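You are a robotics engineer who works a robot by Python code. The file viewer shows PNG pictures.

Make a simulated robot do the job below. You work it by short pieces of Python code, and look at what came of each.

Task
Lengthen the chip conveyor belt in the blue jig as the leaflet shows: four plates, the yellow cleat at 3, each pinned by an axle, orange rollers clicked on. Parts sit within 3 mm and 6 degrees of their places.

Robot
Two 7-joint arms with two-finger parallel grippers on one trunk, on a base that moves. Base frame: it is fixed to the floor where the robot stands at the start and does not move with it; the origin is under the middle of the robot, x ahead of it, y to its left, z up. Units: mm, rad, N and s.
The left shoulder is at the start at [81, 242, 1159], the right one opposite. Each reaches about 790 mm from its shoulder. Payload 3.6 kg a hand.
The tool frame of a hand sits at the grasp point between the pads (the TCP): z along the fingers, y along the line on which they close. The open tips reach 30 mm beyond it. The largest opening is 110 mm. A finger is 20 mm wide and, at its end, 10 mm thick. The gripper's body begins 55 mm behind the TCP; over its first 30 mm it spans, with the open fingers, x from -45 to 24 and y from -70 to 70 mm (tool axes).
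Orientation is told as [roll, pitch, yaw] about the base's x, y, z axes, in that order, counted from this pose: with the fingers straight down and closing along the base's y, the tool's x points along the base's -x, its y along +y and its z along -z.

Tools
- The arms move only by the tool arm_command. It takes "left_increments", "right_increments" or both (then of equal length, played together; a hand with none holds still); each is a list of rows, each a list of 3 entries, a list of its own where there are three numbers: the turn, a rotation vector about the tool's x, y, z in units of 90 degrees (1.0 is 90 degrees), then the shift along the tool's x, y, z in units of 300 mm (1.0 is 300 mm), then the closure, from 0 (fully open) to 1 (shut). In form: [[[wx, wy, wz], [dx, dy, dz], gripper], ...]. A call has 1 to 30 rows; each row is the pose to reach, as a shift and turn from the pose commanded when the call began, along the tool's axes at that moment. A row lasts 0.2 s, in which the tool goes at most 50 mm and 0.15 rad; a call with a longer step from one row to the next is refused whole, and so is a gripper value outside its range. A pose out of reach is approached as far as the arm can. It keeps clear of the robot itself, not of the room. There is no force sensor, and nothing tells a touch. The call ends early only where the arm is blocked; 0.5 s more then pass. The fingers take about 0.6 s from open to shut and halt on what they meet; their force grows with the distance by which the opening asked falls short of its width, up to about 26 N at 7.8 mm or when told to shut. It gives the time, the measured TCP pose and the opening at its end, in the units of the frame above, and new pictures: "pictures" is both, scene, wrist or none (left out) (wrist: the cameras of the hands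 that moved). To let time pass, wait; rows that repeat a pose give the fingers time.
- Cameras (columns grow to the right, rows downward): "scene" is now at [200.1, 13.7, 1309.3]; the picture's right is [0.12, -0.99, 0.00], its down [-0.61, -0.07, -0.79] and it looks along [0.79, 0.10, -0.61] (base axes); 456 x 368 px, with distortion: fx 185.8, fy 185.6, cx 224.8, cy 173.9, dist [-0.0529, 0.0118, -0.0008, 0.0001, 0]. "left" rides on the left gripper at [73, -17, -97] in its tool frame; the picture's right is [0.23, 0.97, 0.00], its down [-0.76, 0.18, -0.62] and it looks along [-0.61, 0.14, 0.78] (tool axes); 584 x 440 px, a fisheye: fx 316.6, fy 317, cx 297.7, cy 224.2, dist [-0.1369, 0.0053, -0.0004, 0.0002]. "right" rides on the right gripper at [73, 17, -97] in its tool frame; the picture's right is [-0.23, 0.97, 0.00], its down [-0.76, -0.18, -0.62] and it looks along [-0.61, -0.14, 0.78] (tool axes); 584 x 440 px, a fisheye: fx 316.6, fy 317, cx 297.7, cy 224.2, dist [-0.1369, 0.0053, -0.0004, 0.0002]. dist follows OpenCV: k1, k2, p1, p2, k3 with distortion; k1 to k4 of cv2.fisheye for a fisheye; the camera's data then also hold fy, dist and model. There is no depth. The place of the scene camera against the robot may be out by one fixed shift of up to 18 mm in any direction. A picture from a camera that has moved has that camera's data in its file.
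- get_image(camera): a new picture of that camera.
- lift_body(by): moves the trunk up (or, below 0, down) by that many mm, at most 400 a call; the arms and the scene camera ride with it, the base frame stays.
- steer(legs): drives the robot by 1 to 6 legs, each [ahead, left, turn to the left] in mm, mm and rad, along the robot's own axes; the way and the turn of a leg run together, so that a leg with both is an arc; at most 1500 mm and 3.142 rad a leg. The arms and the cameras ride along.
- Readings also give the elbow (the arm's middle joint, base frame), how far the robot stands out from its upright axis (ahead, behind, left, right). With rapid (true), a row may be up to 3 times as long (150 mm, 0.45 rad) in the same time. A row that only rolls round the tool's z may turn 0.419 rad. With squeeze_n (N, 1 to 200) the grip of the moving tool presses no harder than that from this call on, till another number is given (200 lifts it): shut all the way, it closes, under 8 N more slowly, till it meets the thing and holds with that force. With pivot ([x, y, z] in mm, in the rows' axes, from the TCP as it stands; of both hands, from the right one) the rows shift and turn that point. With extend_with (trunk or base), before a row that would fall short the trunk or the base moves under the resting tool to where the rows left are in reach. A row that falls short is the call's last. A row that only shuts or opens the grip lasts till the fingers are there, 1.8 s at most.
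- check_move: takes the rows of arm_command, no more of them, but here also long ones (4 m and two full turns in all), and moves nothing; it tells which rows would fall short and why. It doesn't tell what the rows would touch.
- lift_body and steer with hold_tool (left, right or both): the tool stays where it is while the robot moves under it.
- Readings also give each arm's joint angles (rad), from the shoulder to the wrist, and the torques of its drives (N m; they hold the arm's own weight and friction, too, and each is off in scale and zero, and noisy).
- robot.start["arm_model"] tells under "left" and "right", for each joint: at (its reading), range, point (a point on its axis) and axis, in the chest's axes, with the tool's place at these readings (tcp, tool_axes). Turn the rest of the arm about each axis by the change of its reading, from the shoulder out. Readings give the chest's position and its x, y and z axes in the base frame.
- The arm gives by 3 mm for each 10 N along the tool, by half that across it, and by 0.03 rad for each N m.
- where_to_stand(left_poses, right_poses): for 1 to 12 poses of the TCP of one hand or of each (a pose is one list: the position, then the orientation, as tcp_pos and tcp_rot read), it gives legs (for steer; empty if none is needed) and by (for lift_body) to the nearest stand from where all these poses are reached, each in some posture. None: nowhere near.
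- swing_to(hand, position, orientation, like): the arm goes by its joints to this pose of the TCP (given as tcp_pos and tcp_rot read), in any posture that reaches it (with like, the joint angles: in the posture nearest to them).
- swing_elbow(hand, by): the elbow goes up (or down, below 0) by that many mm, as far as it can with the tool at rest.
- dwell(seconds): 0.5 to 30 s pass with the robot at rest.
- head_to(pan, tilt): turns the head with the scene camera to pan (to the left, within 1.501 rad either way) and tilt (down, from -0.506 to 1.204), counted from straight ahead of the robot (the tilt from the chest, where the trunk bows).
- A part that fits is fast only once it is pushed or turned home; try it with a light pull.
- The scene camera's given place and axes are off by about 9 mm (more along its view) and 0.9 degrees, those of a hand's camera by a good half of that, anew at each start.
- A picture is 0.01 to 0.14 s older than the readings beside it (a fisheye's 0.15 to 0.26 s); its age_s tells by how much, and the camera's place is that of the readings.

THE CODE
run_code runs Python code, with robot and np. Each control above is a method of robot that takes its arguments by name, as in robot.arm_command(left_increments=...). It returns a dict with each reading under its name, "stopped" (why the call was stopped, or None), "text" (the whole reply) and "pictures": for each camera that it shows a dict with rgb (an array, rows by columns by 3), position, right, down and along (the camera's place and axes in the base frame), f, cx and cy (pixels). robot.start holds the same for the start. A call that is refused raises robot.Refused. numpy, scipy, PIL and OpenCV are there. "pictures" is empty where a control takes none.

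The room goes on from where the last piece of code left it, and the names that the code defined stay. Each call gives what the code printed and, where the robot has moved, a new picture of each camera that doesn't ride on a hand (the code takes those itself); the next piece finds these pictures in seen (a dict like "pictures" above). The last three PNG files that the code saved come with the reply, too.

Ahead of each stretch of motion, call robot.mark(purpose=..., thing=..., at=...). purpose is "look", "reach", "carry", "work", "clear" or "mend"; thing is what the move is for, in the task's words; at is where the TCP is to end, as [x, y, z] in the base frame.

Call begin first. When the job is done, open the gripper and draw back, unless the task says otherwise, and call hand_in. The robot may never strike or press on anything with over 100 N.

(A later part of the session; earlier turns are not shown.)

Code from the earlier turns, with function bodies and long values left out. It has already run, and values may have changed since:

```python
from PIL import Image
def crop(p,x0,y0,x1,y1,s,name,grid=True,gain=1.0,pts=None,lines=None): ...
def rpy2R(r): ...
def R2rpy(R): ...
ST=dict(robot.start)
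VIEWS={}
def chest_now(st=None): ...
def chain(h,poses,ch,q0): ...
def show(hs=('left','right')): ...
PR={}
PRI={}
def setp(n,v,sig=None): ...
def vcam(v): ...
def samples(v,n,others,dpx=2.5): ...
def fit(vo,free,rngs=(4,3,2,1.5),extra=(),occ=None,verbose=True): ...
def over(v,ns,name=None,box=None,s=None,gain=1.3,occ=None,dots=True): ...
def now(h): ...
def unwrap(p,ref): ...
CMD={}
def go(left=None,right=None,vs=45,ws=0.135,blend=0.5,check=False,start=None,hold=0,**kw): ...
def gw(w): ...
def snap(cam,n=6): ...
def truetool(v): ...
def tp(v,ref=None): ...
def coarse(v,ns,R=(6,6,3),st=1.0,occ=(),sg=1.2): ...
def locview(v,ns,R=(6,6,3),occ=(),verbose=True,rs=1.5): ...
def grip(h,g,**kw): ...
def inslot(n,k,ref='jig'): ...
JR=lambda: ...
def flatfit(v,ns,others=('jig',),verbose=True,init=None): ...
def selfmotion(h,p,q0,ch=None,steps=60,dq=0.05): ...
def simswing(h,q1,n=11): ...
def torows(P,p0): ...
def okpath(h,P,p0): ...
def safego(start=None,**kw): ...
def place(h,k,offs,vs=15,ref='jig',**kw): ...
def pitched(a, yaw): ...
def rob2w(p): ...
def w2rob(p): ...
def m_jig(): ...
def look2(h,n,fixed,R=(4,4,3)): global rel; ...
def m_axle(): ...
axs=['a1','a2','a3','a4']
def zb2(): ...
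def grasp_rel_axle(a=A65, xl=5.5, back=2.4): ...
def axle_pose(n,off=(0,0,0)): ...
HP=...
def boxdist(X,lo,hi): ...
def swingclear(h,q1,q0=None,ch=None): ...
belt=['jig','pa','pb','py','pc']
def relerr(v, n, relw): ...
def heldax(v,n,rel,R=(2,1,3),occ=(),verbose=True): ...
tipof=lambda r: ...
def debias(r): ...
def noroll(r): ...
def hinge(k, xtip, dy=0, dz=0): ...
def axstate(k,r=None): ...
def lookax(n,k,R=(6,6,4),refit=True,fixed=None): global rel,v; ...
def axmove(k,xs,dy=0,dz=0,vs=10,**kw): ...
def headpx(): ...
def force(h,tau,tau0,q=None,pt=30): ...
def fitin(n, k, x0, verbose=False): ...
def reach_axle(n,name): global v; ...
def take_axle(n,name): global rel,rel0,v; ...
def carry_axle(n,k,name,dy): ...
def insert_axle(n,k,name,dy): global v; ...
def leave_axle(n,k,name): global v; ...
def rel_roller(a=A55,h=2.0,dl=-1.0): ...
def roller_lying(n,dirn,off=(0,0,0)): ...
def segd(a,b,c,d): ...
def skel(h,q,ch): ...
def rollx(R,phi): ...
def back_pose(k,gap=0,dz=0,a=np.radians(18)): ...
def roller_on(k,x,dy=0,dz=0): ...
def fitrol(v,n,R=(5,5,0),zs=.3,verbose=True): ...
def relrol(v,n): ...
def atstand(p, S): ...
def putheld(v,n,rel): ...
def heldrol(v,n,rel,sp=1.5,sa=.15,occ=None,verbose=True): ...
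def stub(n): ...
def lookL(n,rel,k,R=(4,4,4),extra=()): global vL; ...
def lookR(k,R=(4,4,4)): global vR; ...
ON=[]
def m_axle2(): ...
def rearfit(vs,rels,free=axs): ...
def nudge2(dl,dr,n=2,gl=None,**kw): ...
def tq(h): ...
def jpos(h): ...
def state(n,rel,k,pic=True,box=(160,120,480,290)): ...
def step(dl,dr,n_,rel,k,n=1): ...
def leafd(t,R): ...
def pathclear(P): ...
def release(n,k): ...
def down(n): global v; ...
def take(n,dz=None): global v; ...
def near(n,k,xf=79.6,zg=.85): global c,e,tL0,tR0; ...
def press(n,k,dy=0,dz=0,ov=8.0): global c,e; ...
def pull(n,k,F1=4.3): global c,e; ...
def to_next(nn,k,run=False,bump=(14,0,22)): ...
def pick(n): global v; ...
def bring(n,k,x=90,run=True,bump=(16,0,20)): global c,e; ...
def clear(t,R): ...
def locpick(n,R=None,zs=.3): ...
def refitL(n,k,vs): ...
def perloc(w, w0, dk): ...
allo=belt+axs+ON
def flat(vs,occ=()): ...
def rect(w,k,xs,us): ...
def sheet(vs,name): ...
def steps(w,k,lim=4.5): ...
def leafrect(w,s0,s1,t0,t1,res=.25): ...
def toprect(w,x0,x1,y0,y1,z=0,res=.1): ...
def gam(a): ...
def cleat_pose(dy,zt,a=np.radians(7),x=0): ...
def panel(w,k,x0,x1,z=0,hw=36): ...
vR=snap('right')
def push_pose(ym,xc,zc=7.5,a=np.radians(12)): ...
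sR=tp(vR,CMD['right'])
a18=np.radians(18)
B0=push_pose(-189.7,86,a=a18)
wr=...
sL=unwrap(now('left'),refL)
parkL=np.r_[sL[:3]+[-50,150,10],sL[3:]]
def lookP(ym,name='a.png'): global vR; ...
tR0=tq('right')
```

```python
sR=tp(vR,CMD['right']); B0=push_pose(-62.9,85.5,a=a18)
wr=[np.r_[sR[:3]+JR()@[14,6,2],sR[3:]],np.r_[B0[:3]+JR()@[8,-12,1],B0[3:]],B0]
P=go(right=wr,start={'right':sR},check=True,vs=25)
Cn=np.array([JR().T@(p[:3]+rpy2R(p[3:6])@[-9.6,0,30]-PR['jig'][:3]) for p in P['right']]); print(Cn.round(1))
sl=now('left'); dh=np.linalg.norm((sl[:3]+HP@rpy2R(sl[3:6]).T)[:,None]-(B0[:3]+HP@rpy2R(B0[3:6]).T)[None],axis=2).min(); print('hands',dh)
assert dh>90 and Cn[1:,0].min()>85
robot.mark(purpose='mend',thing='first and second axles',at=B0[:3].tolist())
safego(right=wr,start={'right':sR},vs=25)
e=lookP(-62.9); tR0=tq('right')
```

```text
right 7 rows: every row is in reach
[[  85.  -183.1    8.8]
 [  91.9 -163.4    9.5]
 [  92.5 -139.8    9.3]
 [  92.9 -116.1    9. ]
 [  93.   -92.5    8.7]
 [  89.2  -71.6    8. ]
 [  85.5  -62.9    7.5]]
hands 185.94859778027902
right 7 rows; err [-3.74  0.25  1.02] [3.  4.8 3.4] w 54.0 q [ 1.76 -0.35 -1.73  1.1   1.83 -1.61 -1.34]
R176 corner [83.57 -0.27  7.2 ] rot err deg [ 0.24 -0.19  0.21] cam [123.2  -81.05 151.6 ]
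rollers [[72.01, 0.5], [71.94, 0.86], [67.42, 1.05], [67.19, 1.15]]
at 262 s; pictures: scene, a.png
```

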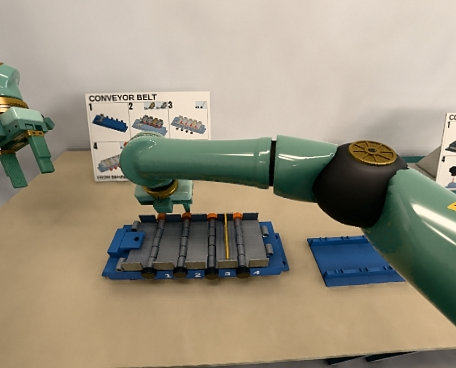

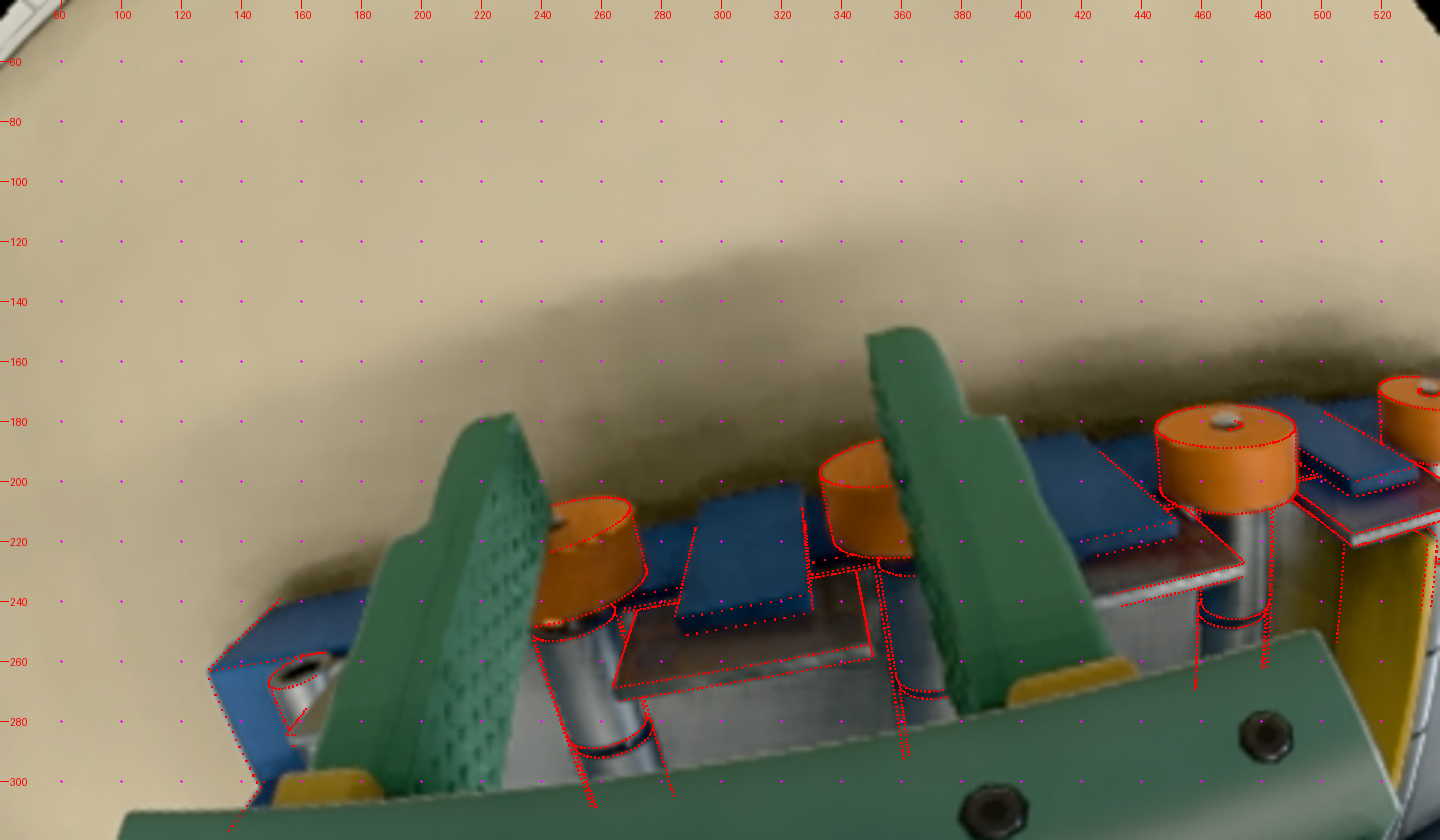

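```python
nudge2(None,[-4.0,0,0],n=4)
e=lookP(-62.9); print(force('right',tq('right'),tR0)[0])
```

```text
R177 corner [80.06  0.1   6.8 ] rot err deg [ 0.13 -0.09  0.23] cam [119.45 -80.9  151.23]
rollers [[69.85, 0.4], [70.28, 0.75], [67.39, 1.05], [67.04, 1.1]]
[-1.82 -0.96 -2.54]
at 264 s; pictures: scene, a.png
```

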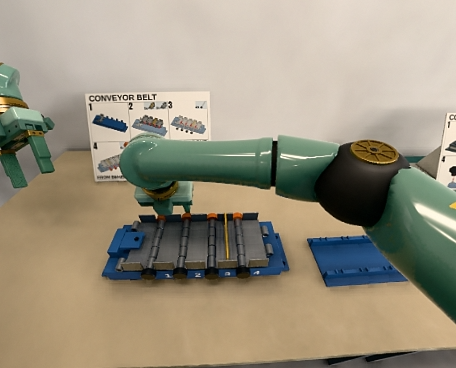

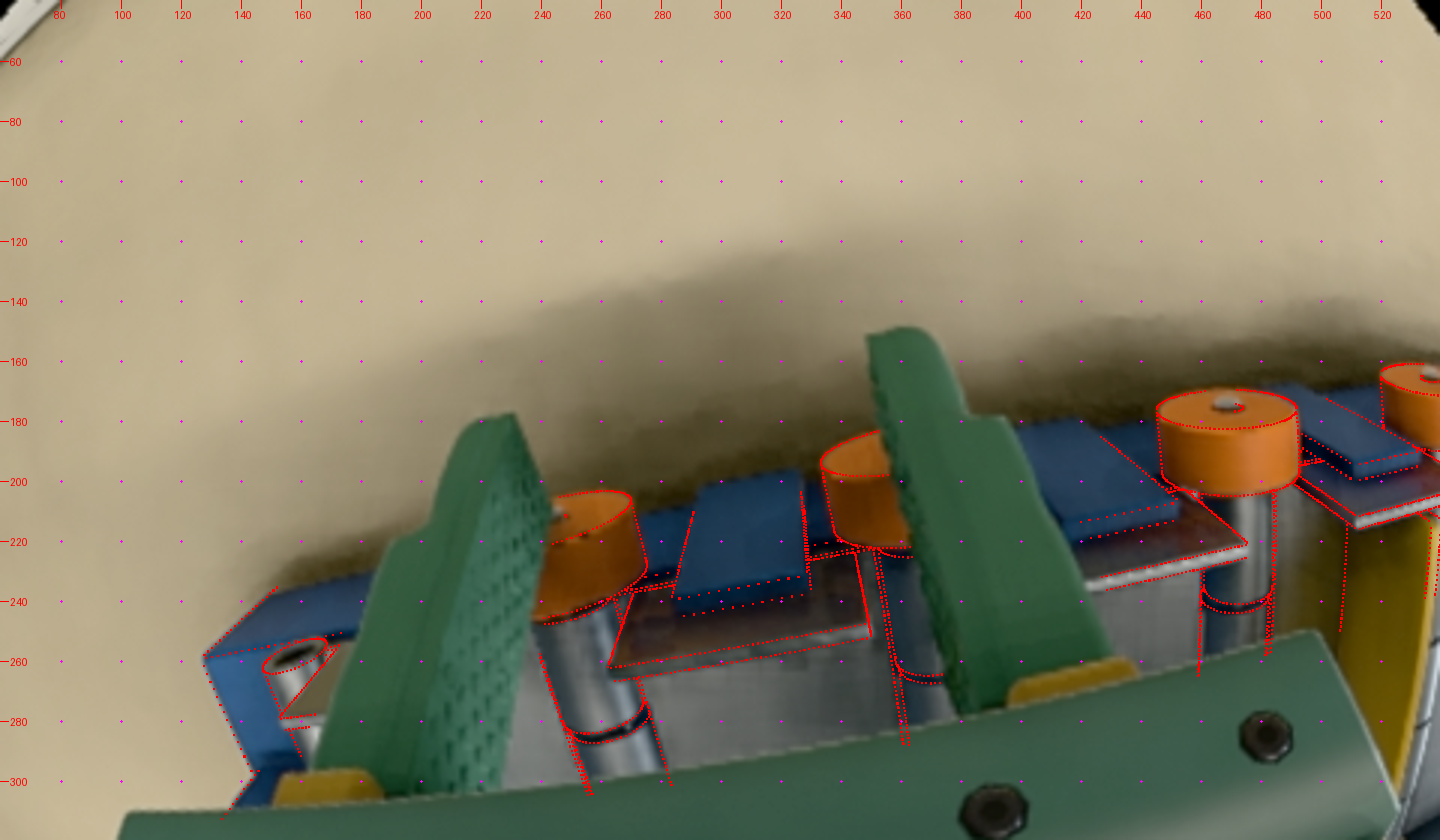

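```python
nudge2(None,[-0.7,0,0],n=1)
e=lookP(-62.9)
sR=tp(vR,CMD['right'])
Z=unwrap(cleat_pose(45,85,a=np.radians(12),x=8),sR)
wr=[np.r_[sR[:3]+JR()@[8,0,10],sR[3:]],np.r_[sR[:3]+JR()@[4,-6,50],sR[3:]],np.r_[Z,gw(90)]]
P=go(right=wr,start={'right':sR},check=True,vs=22)
print(np.array([JR().T@(p[:3]+rpy2R(p[3:6])@[-9.6,0,30]-PR['jig'][:3]) for p in P['right']]).round(1))
```

```text
R178 corner [79.97  0.13  6.8 ] rot err deg [ 0.13 -0.2   0.19] cam [119.63 -80.9  151.15]
rollers [[69.87, 0.35], [70.21, 0.71], [67.38, 0.92], [67.01, 0.96]]
right 9 rows: every row is in reach
[[  83.6  -63.2   14.5]
 [  86.   -65.3   33.4]
 [  81.2  -71.    53.2]
 [  66.8  -84.2   62. ]
 [  50.9  -98.5   66.9]
 [  35.1 -112.7   71.8]
 [  19.2 -127.    76.6]
 [   5.  -139.8   81. ]
 [  -1.4 -145.5   83. ]]
at 264 s; pictures: scene, a.png
```

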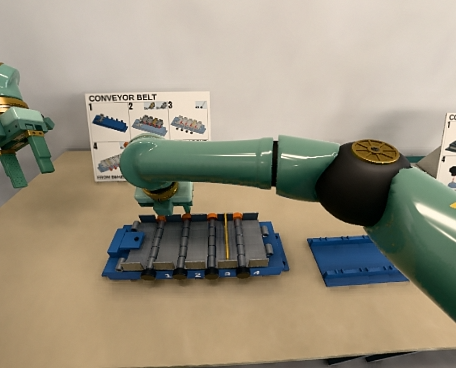

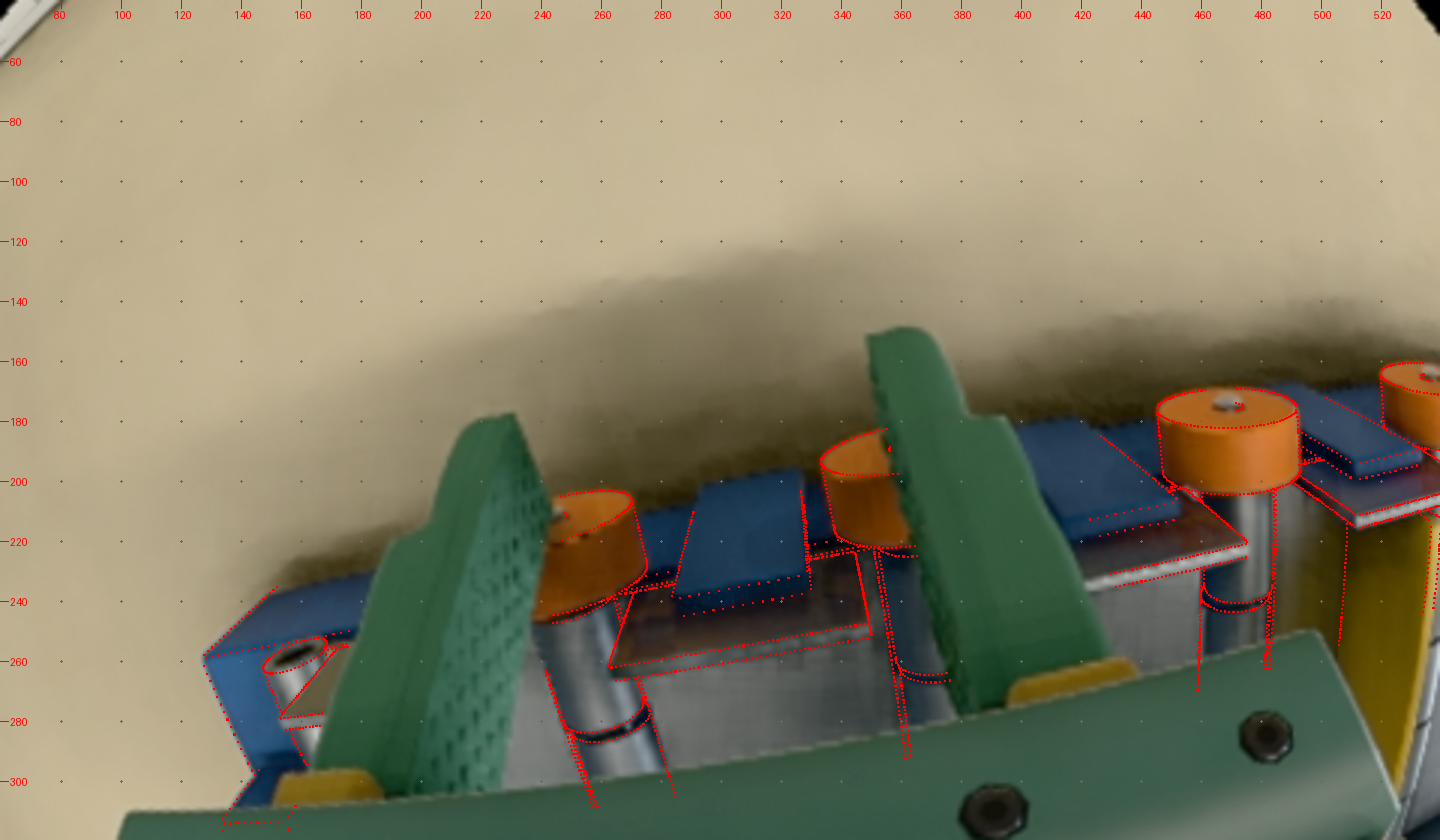

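```python
robot.mark(purpose='clear',thing='finished conveyor belt',at=Z[:3].tolist())
safego(right=wr,start={'right':sR},vs=22)
vR=snap('right'); locview(vR,belt,R=(4,4,3),rs=3,occ=axs+ON); print('cam',JR().T@(vcam(vR)['position']-PR['jig'][:3]))
for n in ON: PRI[n]=(PR[n].copy(),np.array([3,1,.2,1e-6,.01,.01]))
for n in belt[1:]: PRI[n]=(PR[n].copy(),np.array([1,2,.02,.0003,.0003,.02]))
fit({vR:belt+ON},belt[1:]+ON,(2,1.5,1.2),occ=axs,verbose=False)
for k,n in enumerate(belt[1:],1): inslot(n,k)
print('rollers',[(JR().T@(PR[n][:3]-PR['jig'][:3])-[0,31.75-63.5*k,0])[:2].round(2).tolist() for k,n in enumerate(ON,1)])
print(*['| %s %s'%steps(vR,k) for k in(1,2,3,4)])
over(vR,belt+ON,'a.png',box=(40,0,560,330),s=2,dots=False)
Image.fromarray(np.vstack([np.hstack([panel(vR,1,45,85),panel(vR,2,45,85)]),np.hstack([panel(vR,3,45,85),panel(vR,4,45,85)])])).save('b.png')
```

```text
right 9 rows; err [-2.81 -0.01 -0.43] [-1.   8.6  0.4] w 89.9 q [ 2.   -0.01 -1.67  1.7   2.12 -1.73 -1.07]
fit: R179/jig n437 0.33 R179/pa n474 0.45 R179/pb n576 0.40 R179/py n647 0.31 R179/pc n378 0.45
dv_R179 [-0.74 -3.01 -1.87 -3.07 -0.57 -1.22] sd [0.12 0.23 0.06 1.04 0.46 0.28]
cam [  52.56 -163.06  223.16]
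pa vs place 1 [ 0.47  0.56 -0.  ] deg [ 0.   -0.   -0.21]
pb vs place 2 [0.31 1.36 0.01] deg [ 0.01  0.   -0.24]
py vs place 3 [ 0.17  0.42 -0.  ] deg [ 0.01  0.   -0.06]
pc vs place 4 [0.04 1.15 0.03] deg [-0.01  0.01  0.09]
rollers [[68.14, -0.12], [68.43, 0.61], [66.88, 0.73], [66.77, 0.93]]
| [ 0.23  0.65 -2.85   nan] 0.86 | [0.46 0.98 0.82 0.92] 0.96 | [-0.16  0.64 -0.72 -0.5 ] 1.0 | [ 1.41  0.62 -1.63   nan] 0.97
at 266 s; pictures: scene, a.png, b.png
```

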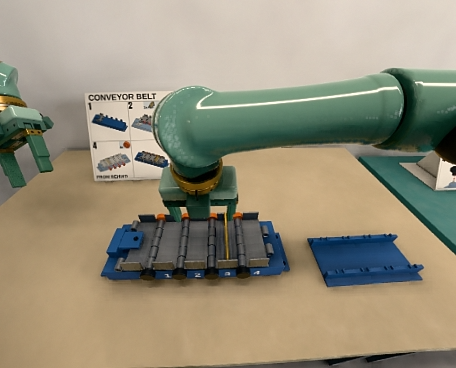

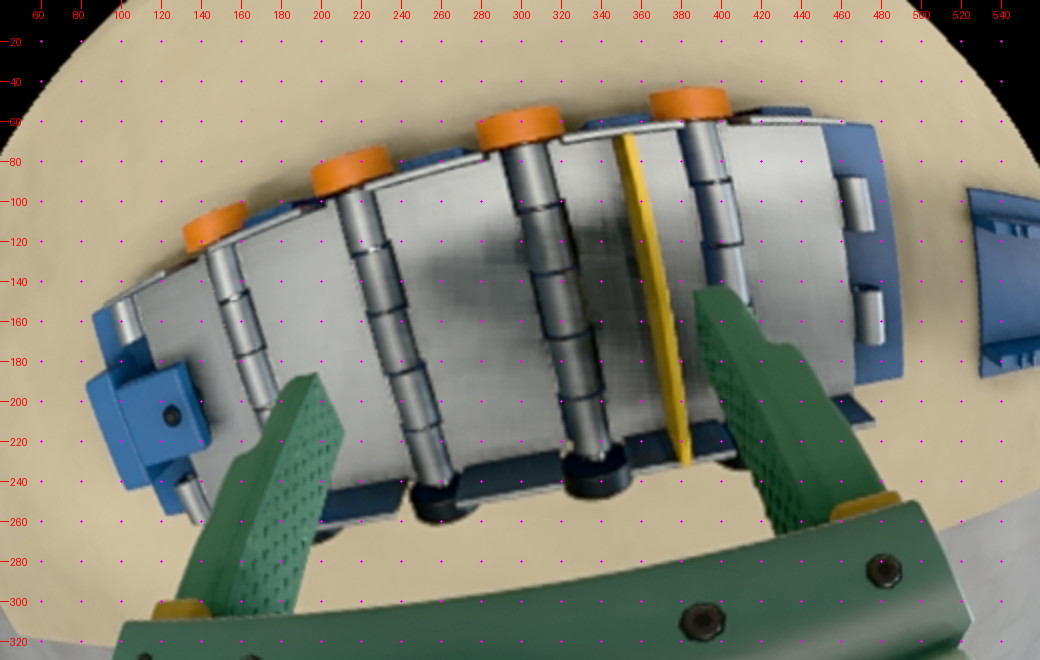

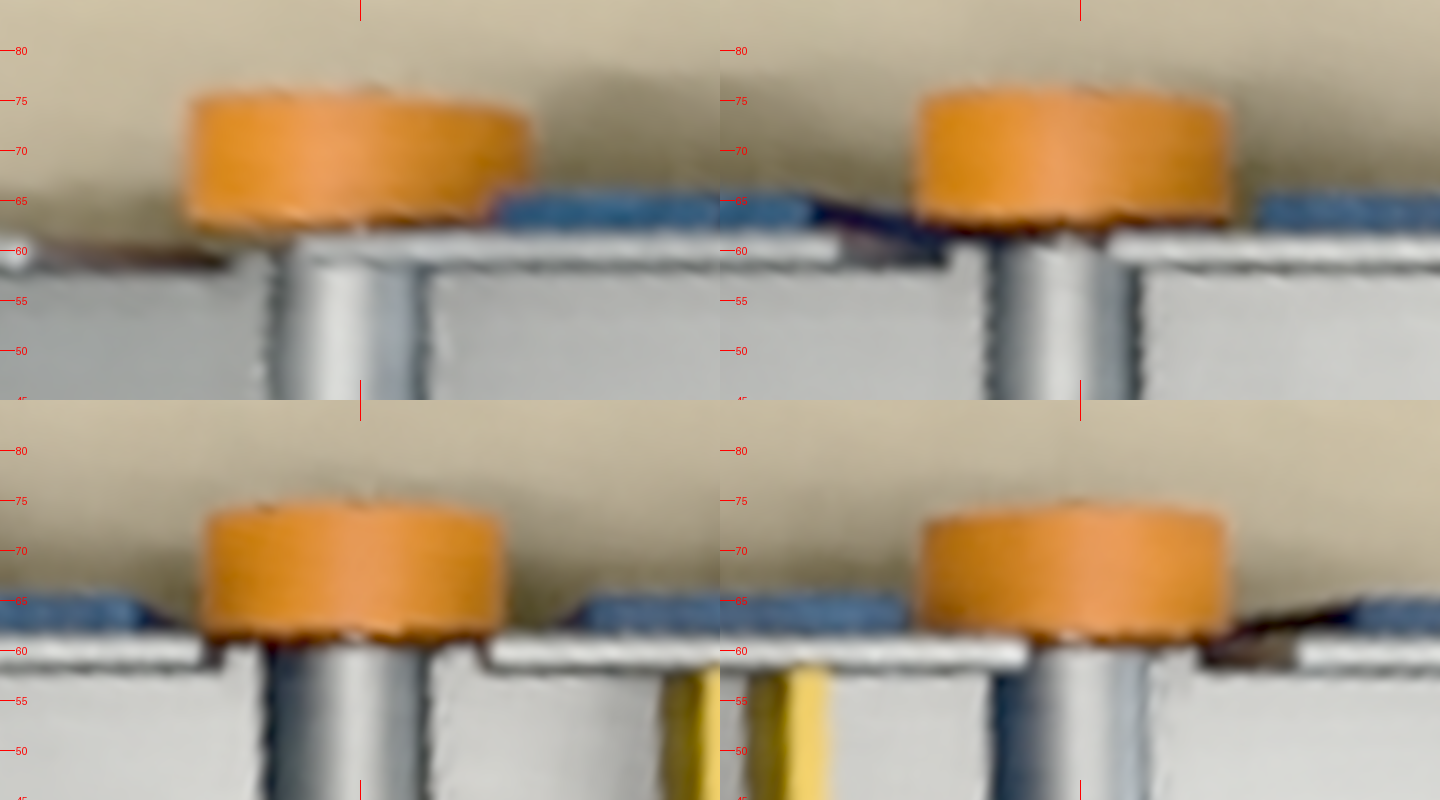

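```python
def head_pose(ym,xe,ze=1.0,a=a18):
    R=rpy2R(pitched(a,PR['jig'][5])); p=PR['jig'][:3]+JR()@np.array([xe,ym,ze]); return unwrap(np.r_[p-R@np.array([9.6,0,30]),R2rpy(R)],CMD['right'])
PR['sh_axle'][:2]=[14.9,11.8]
for k,(n,m) in enumerate(zip(axs,ON),1):
    o=JR().T@(PR[m][:3]-PR['jig'][:3]); setp(n,np.r_[PR['jig'][:3]+JR()@[o[0]-131.3,o[1]+.3,-.4],0,0,PR['jig'][5]],[3,1,.2,1e-6,.002,.004])
sR=tp(vR,CMD['right']); H0=head_pose(-189.7,-81.5)
wr=[np.r_[H0[:3]+JR()@[-6,5,55],H0[3:],gw(53.5)],np.r_[H0[:3]+JR()@[-9,0,12],H0[3:]],H0]
P=go(right=wr,start={'right':sR},check=True,vs=25)
print(np.array([JR().T@(p[:3]+rpy2R(p[3:6])@[9.6,0,30]-PR['jig'][:3]) for p in P['right']]).round(1))
for o in chain('right',[sR]+[w[:6] for w in wr],chest_now(),ST['right_joint angles']): print(o)
```

```text
right 9 rows: every row is in reach
[[   9.9 -147.5   85.1]
 [  -7.9 -154.3   79.7]
 [ -27.8 -161.9   73.8]
 [ -47.6 -169.5   67.9]
 [ -67.4 -177.1   61.8]
 [ -84.6 -184.2   50.6]
 [ -88.9 -187.8   29. ]
 [ -85.3 -189.4    9.2]
 [ -81.5 -189.7    1. ]]
(array([ 1.92, -0.  , -1.59,  1.68,  2.1 , -1.84, -1.04]), np.float64(1.1139035633329076e-06), array([ 556.32,  -83.1 , 1207.47]), np.float64(0.39934557928357195))
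(array([ 1.99,  0.09, -1.71,  2.22,  1.94, -1.74, -0.62]), np.float64(0.04330349272540905), array([ 550.52, -110.31, 1227.85]), np.float64(0.29096066796964326))
(array([ 1.86,  0.09, -1.78,  2.24,  1.8 , -1.78, -0.57]), np.float64(0.03263373134816902), array([ 557.56, -112.15, 1184.42]), np.float64(0.2763913769844222))
(array([ 1.8 ,  0.1 , -1.78,  2.21,  1.76, -1.8 , -0.6 ]), np.float64(0.03477757481778321), array([ 558.3 , -115.92, 1166.54]), np.float64(0.2791594984579353))
at 266 s; pictures: scene
```

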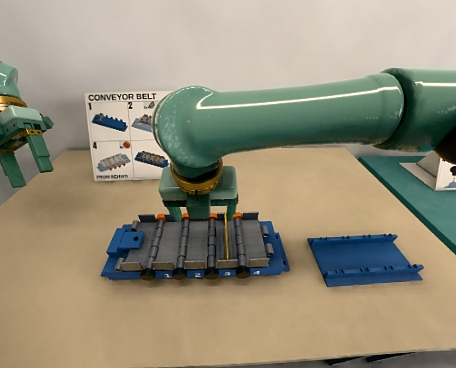

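```python
robot.mark(purpose='mend',thing='third and fourth axles',at=H0[:3].tolist())
safego(right=wr,start={'right':sR},vs=25)
def lookH(ks=(2,3,4)):
    global vR
    vR=snap('right'); locview(vR,belt,R=(4,4,3),rs=3,occ=axs+ON,verbose=False); t,Rt=truetool(vR)
    e=JR().T@(t+Rt@[9.6,0,30]-PR['jig'][:3])-[0,-189.7,0]; print(vR,'edge',e,'rot err deg',np.degrees(tp(vR,H0)-H0)[3:],'cam',JR().T@(vcam(vR)['position']-PR['jig'][:3]))
    for n in axs:
        PRI[n]=(PR[n].copy(),np.array([3,1,.2,1e-6,.002,.004]))
        if len(samples(vR,n,allo)[0])>20: d,sc=coarse(vR,[n],(2,0,0),st=.25,occ=allo); PR[n][:3]+=d
    fit({vR:axs},axs,(2,1.5,1.2),occ=belt+ON,verbose=False)
    print('head centres',[((JR().T@(PR[n][:3]-PR['jig'][:3])-[5.9,31.75-63.5*k,0]))[:2].round(2).tolist() for k,n in enumerate(axs,1)])
    over(vR,belt+axs,'a.png',box=(40,20,540,260),s=3,occ=ON)
    Image.fromarray(np.vstack([np.hstack([panel(vR,1,-85,-45),panel(vR,2,-85,-45)]),np.hstack([panel(vR,3,-85,-45),panel(vR,4,-85,-45)])])).save('b.png'); return e
e=lookH()
```

```text
right 9 rows; err [-3.24  0.33 -0.25] [3.  4.8 1.4] w 53.6 q [ 1.95  0.05 -1.88  2.21  1.74 -1.62 -0.61]
R180 edge [-84.08  -1.65   0.97] rot err deg [ 0.16  0.65 -0.14] cam [ -64.86 -209.6   139.77]
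head centres [[-69.82, 0.65], [-69.64, 1.21], [-71.04, 0.98], [-71.33, 1.02]]
at 269 s; pictures: scene, a.png, b.png
```

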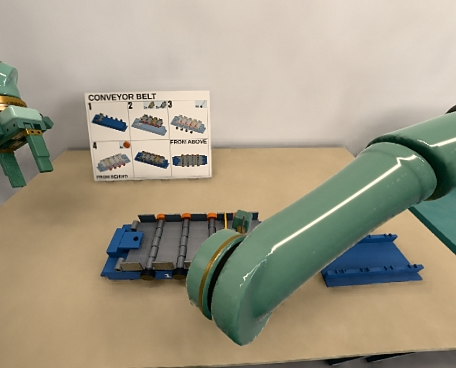

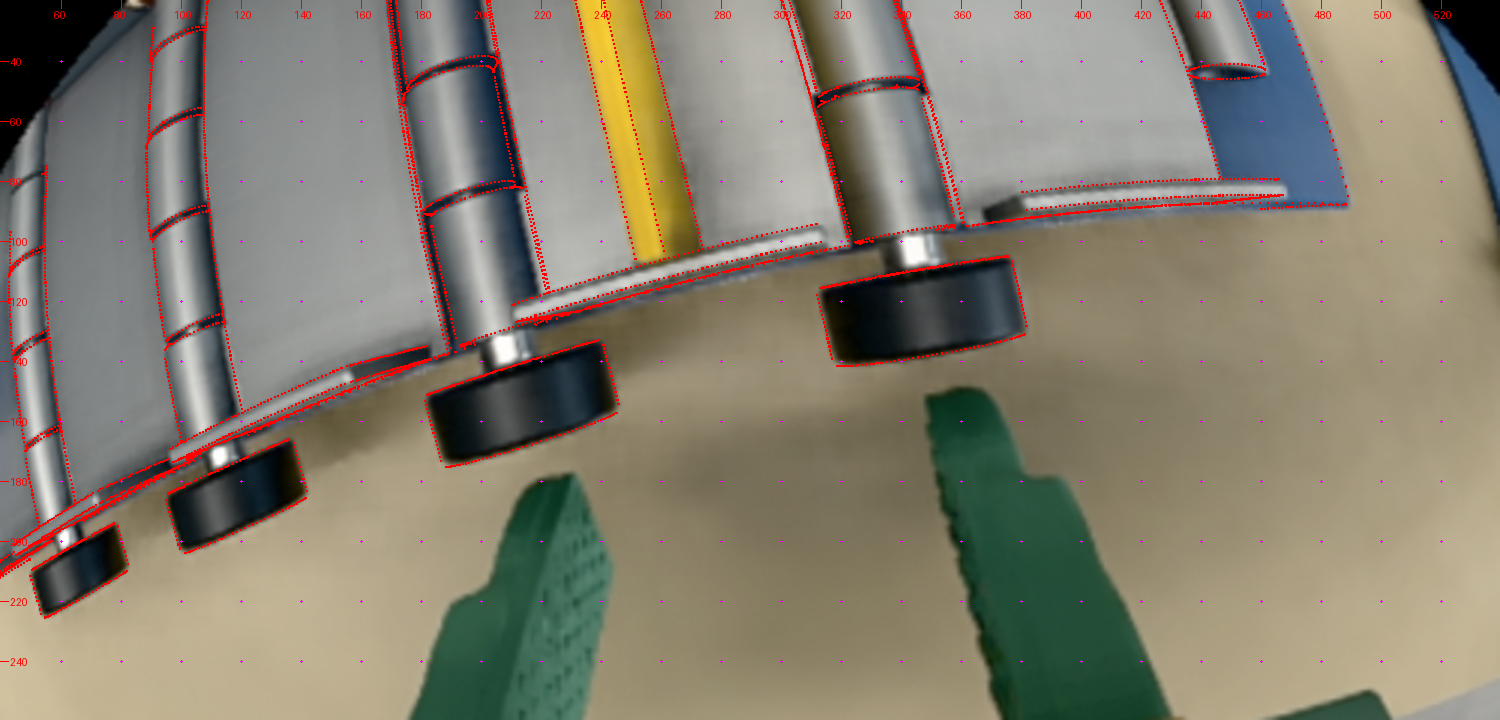

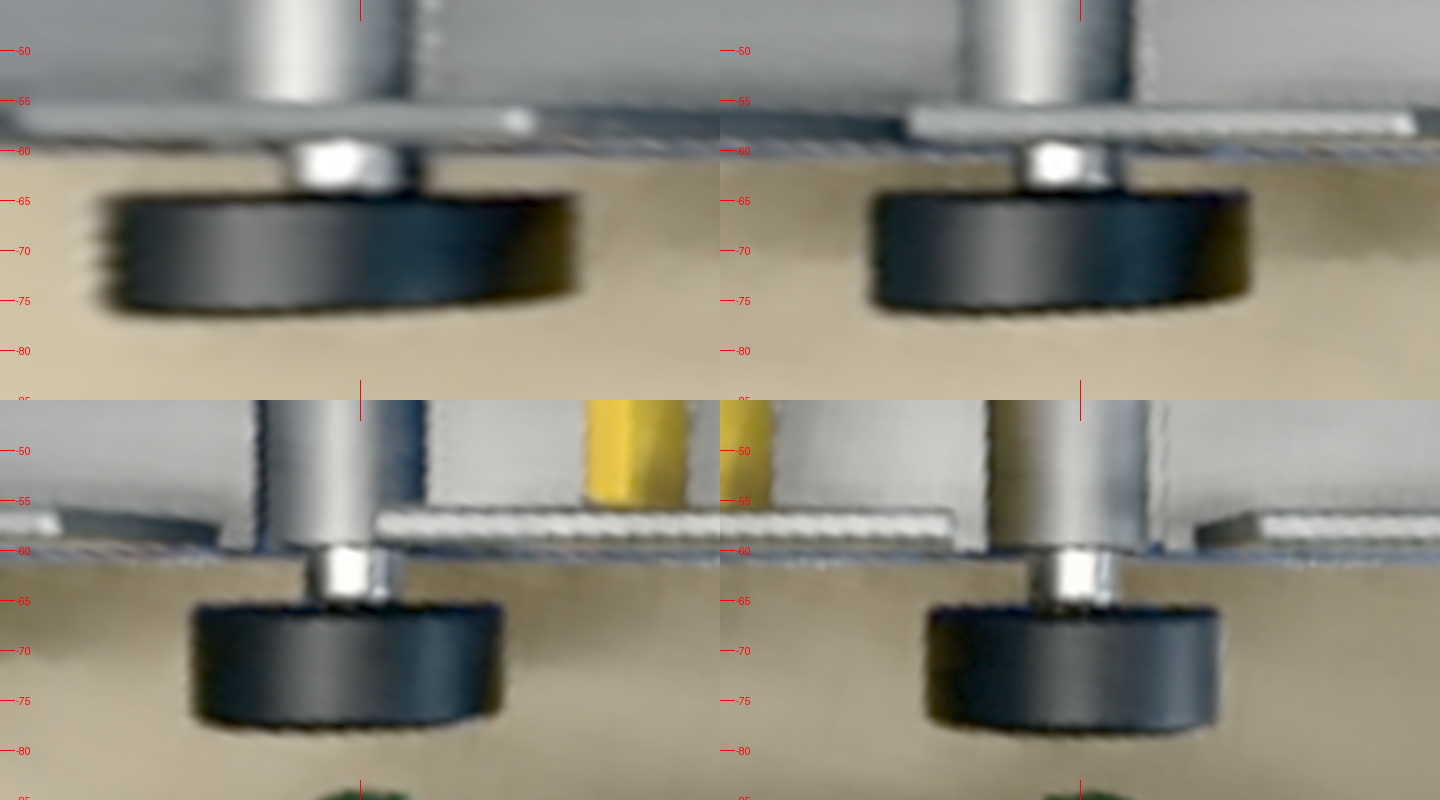

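```python
nudge2(None,[8.4,1.2,0],n=5)
e=lookH()
```

```text
R181 edge [-76.24   0.01   0.59] rot err deg [ 0.18  0.72 -0.08] cam [ -57.19 -207.88  139.42]
head centres [[-69.53, 0.47], [-69.41, 1.07], [-70.07, 0.94], [-70.21, 0.8]]
at 270 s; pictures: scene, a.png, b.png
```

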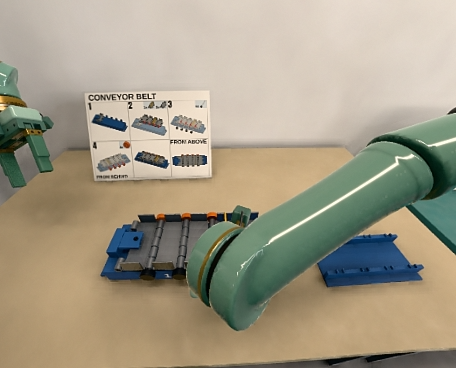

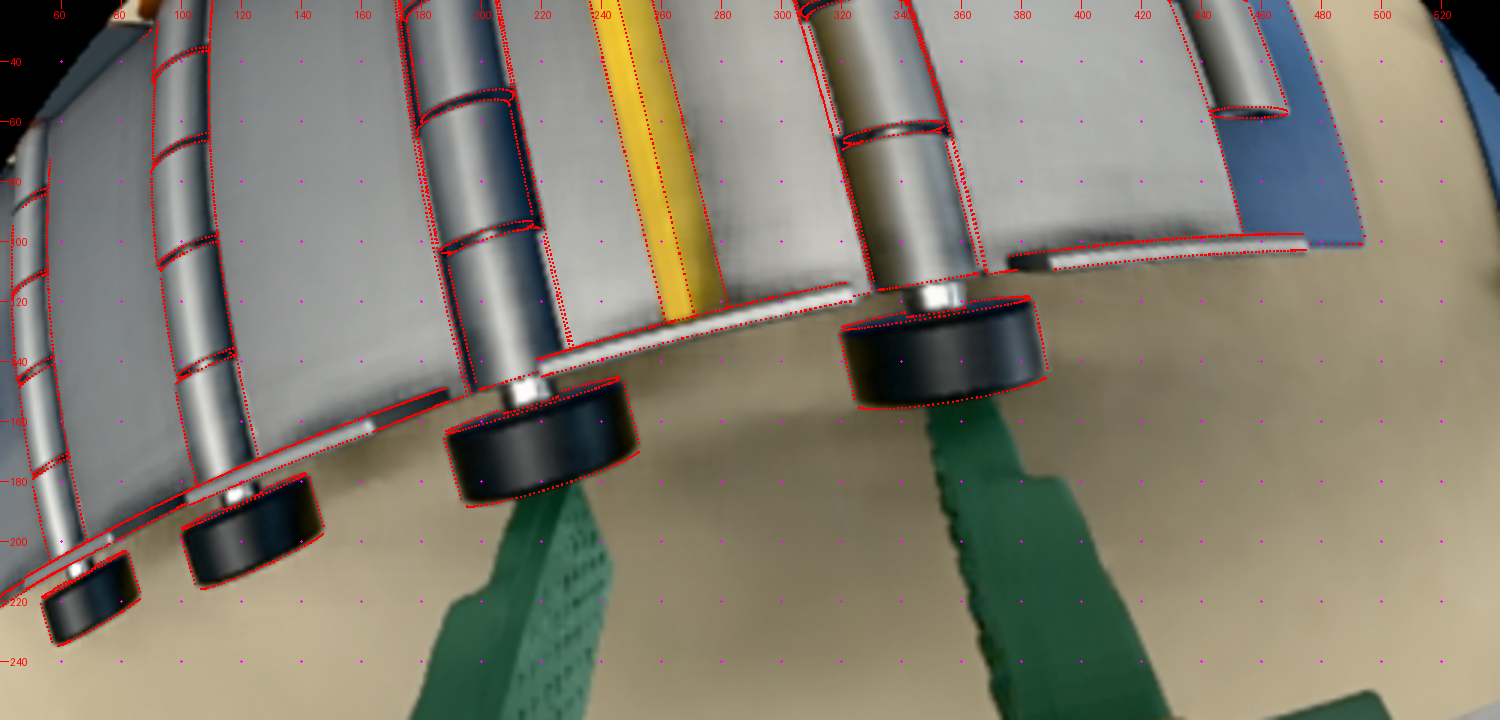

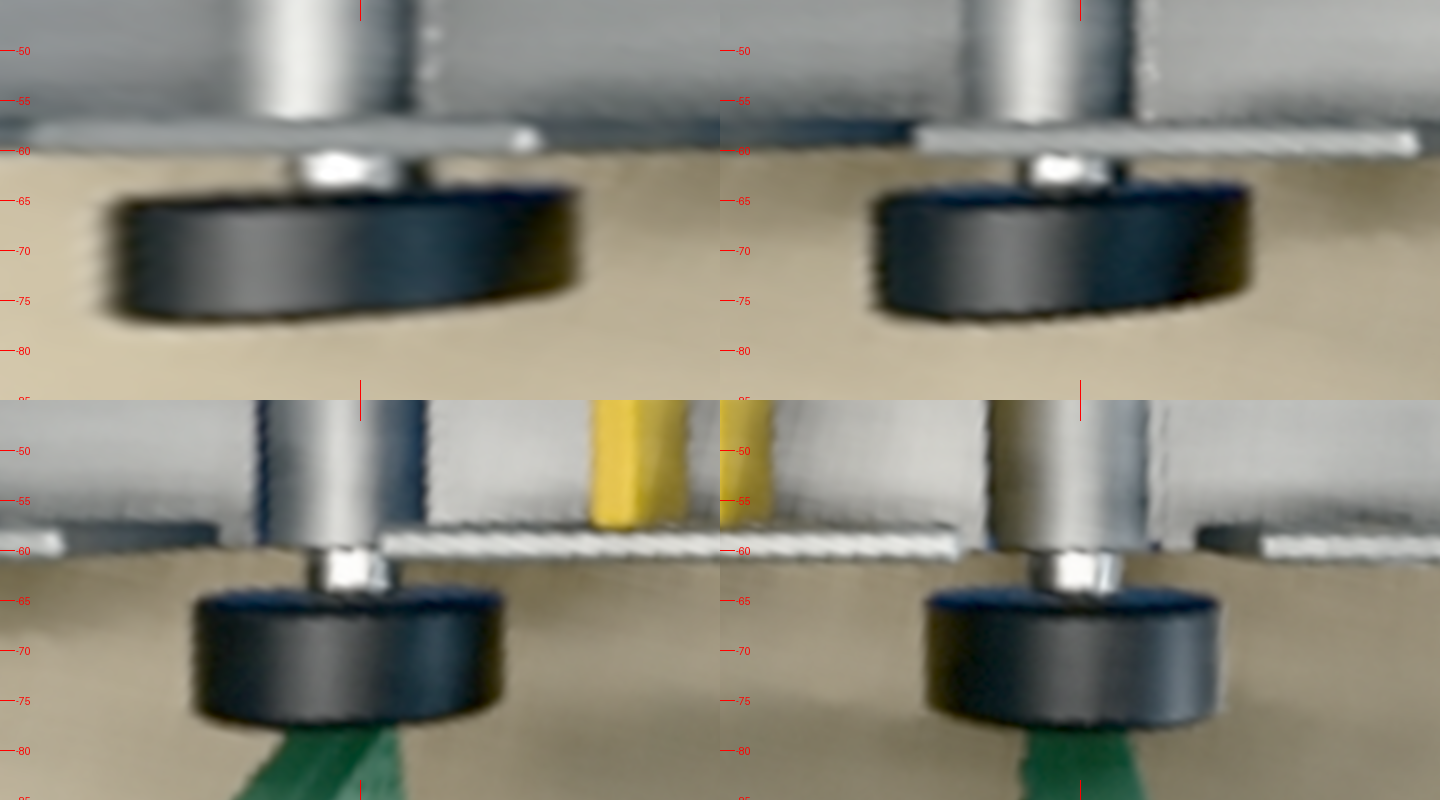

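```python
nudge2(None,[1.3,0,0],n=2)
e=lookH()
sR=tp(vR,CMD['right'])
Z=unwrap(cleat_pose(25,120,a=np.radians(14),x=-25),sR)
wr=[np.r_[sR[:3]+JR()@[-14,0,6],sR[3:]],np.r_[sR[:3]+JR()@[-12,3,55],sR[3:]],np.r_[Z,gw(100)]]
P=go(right=wr,start={'right':sR},check=True,vs=25)
print(np.array([JR().T@(p[:3]+rpy2R(p[3:6])@[9.6,0,30]-PR['jig'][:3]) for p in P['right']]).round(1))
```

```text
R182 edge [-74.63  -0.53   0.62] rot err deg [ 0.18  0.57 -0.13] cam [ -55.22 -208.43  139.39]
head centres [[-69.49, 0.54], [-69.28, 1.11], [-68.43, 0.98], [-68.57, 0.81]]
right 8 rows: every row is in reach
[[ -81.9 -190.     7. ]
 [ -87.5 -188.9   27.5]
 [ -84.4 -186.9   51.2]
 [ -71.  -182.5   70.1]
 [ -54.3 -177.3   86. ]
 [ -37.5 -172.2  101.8]
 [ -22.4 -167.6  116. ]
 [ -15.7 -165.5  122.3]]
at 271 s; pictures: scene, a.png, b.png
```

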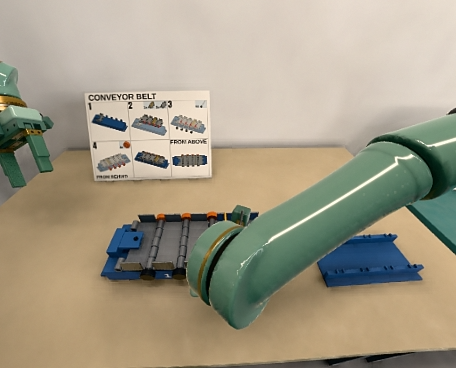

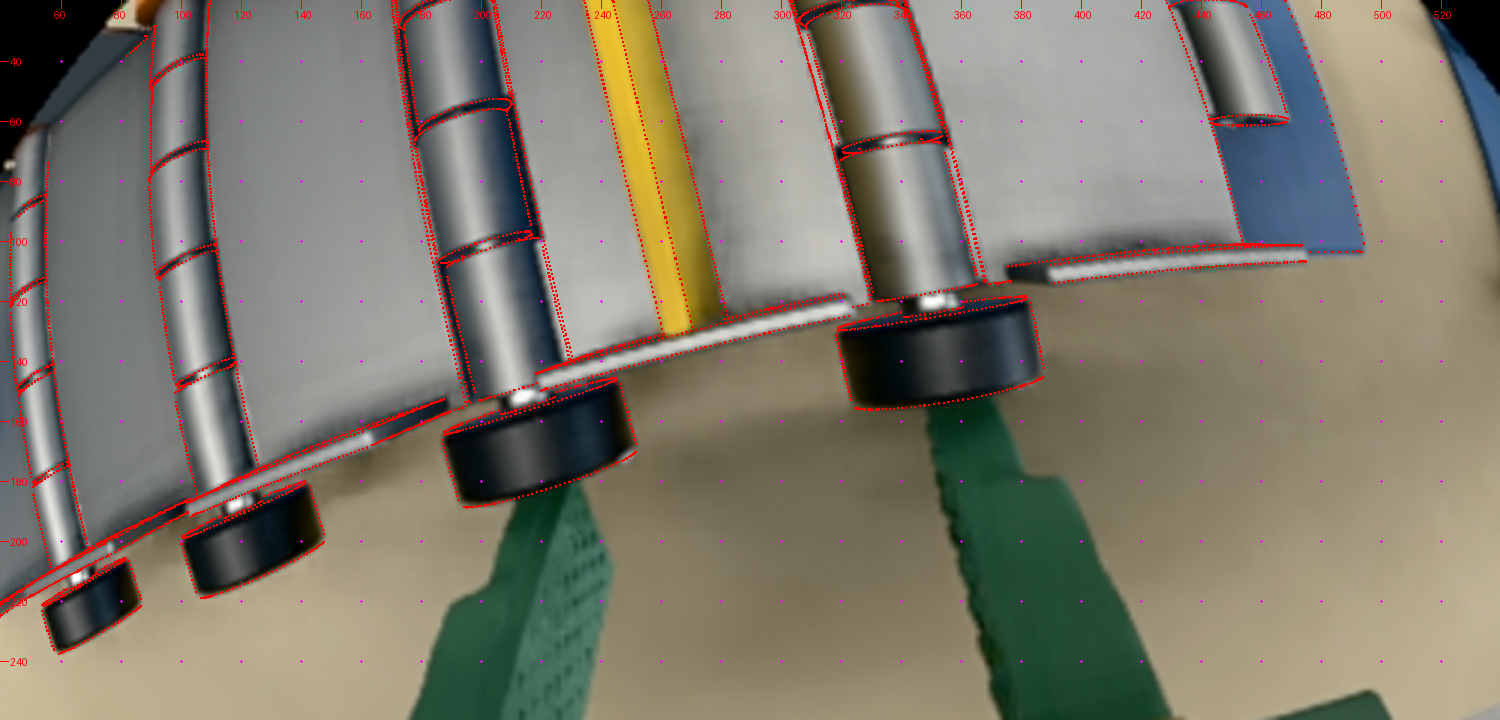

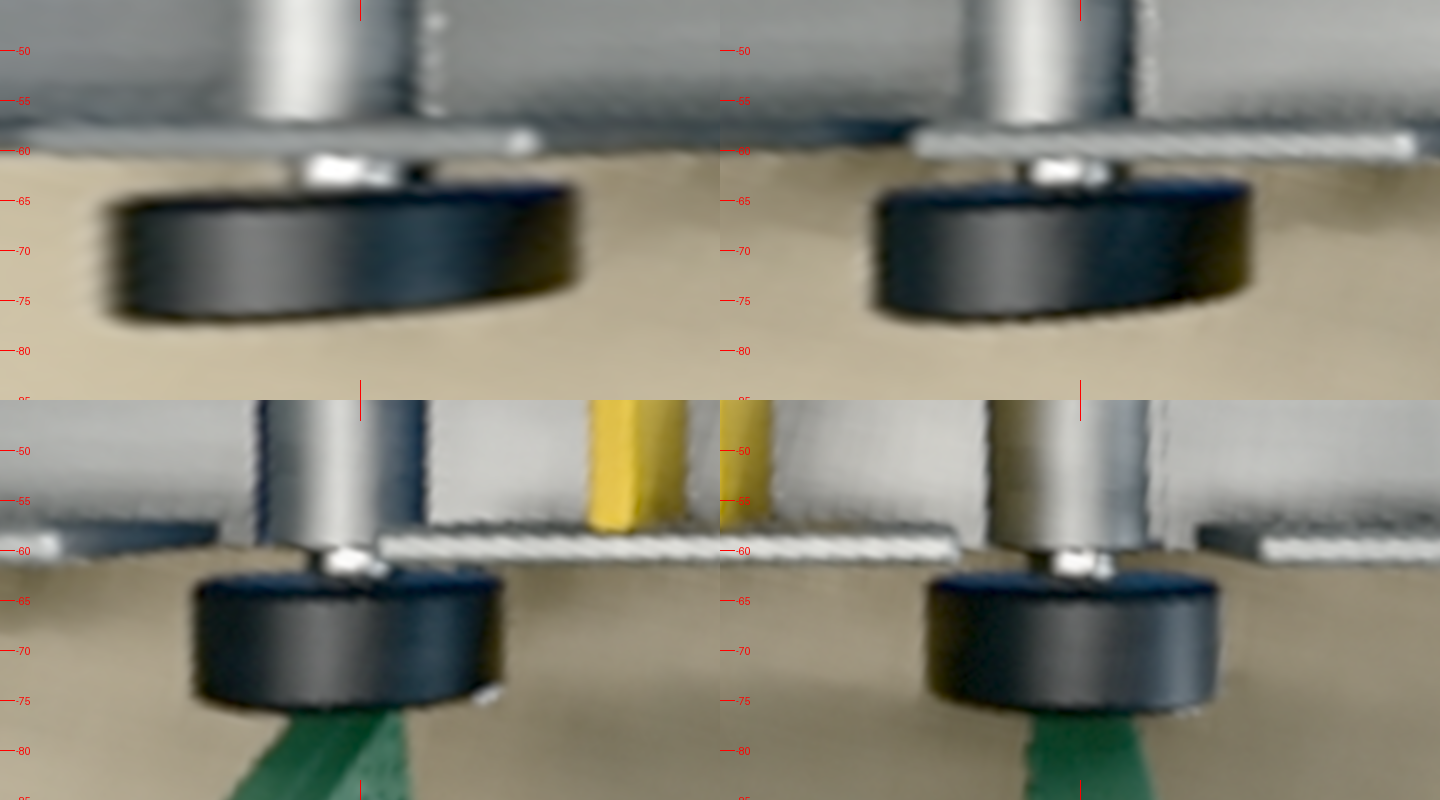

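```python
wr=[np.r_[sR[:3]+JR()@[-20,0,1],sR[3:]],np.r_[sR[:3]+JR()@[-14,3,55],sR[3:]],np.r_[Z,gw(100)]]
robot.mark(purpose='clear',thing='finished conveyor belt',at=Z[:3].tolist())
safego(right=wr,start={'right':sR},vs=22)
vR=snap('right'); locview(vR,belt,R=(4,4,3),rs=3,occ=axs+ON,verbose=False); print('cam',JR().T@(vcam(vR)['position']-PR['jig'][:3]))
for n in ON+axs:
    PRI[n]=(PR[n].copy(),np.array([3,1,.2,1e-6,.01,.01]) if n in ON else np.array([3,1,.2,1e-6,.002,.004]))
    if len(samples(vR,n,allo)[0])>20: d,sc=coarse(vR,[n],(3,0,0),st=.25,occ=allo); PR[n][:3]+=d
for n in belt[1:]: PRI[n]=(PR[n].copy(),np.array([1,2,.02,.0003,.0003,.02]))
fit({vR:allo},belt[1:]+ON+axs,(2,1.5,1.2),verbose=False)
for k,n in enumerate(belt[1:],1): inslot(n,k)
print('rollers',[(JR().T@(PR[n][:3]-PR['jig'][:3])-[0,31.75-63.5*k,0])[:2].round(2).tolist() for k,n in enumerate(ON,1)])
print('heads',[((JR().T@(PR[n][:3]-PR['jig'][:3])-[5.9,31.75-63.5*k,0]))[:2].round(2).tolist() for k,n in enumerate(axs,1)])
over(vR,allo,'a.png',box=(80,0,540,280),s=3,dots=False); over(vR,allo,'b.png',box=(80,0,540,280),s=3)
vL=snap('left'); crop(VIEWS[vL]['p'],0,0,584,440,2,'c.png',gain=1.0); show()
```

```text
right 10 rows; err [1.91 0.7  0.5 ] [ 0.  -6.3  7.4] w 99.9 q [ 2.1   0.07 -1.64  1.85  2.19 -1.73 -1.01]
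cam [  19.82 -184.11  258.56]
pa vs place 1 [ 0.32  0.43 -0.01] deg [ 0.   -0.    0.08]
pb vs place 2 [0.31 1.43 0.  ] deg [ 0.01  0.   -0.24]
py vs place 3 [ 0.11  0.4  -0.01] deg [ 0.01 -0.   -0.01]
pc vs place 4 [0.05 0.96 0.03] deg [-0.01  0.01  0.13]
rollers [[67.7, -0.14], [68.09, 0.64], [70.51, 0.68], [70.68, 0.85]]
heads [[-68.43, 0.82], [-68.76, 0.85], [-66.54, 0.46], [-66.54, 1.03]]
left [ 680.   569.  1068.9] [0.524, -0.539, 2.909] w 79.5 q [ 2.31  1.   -2.39  1.1  -1.79  2.66 -1.07] el [497.0, 631.9, 1240.2]
right [ 595.2  184.9 1049.7] [0.0, 0.238, -3.077] w 99.9 q [ 2.1   0.07 -1.64  1.85  2.19 -1.73 -1.01] el [539.0, -106.9, 1264.0]
t 273.3 base [190.7, 168.9, -0.109] chest [254.9, 162.3, 1161.2]
at 273 s; pictures: scene, a.png, b.png, c.png
```

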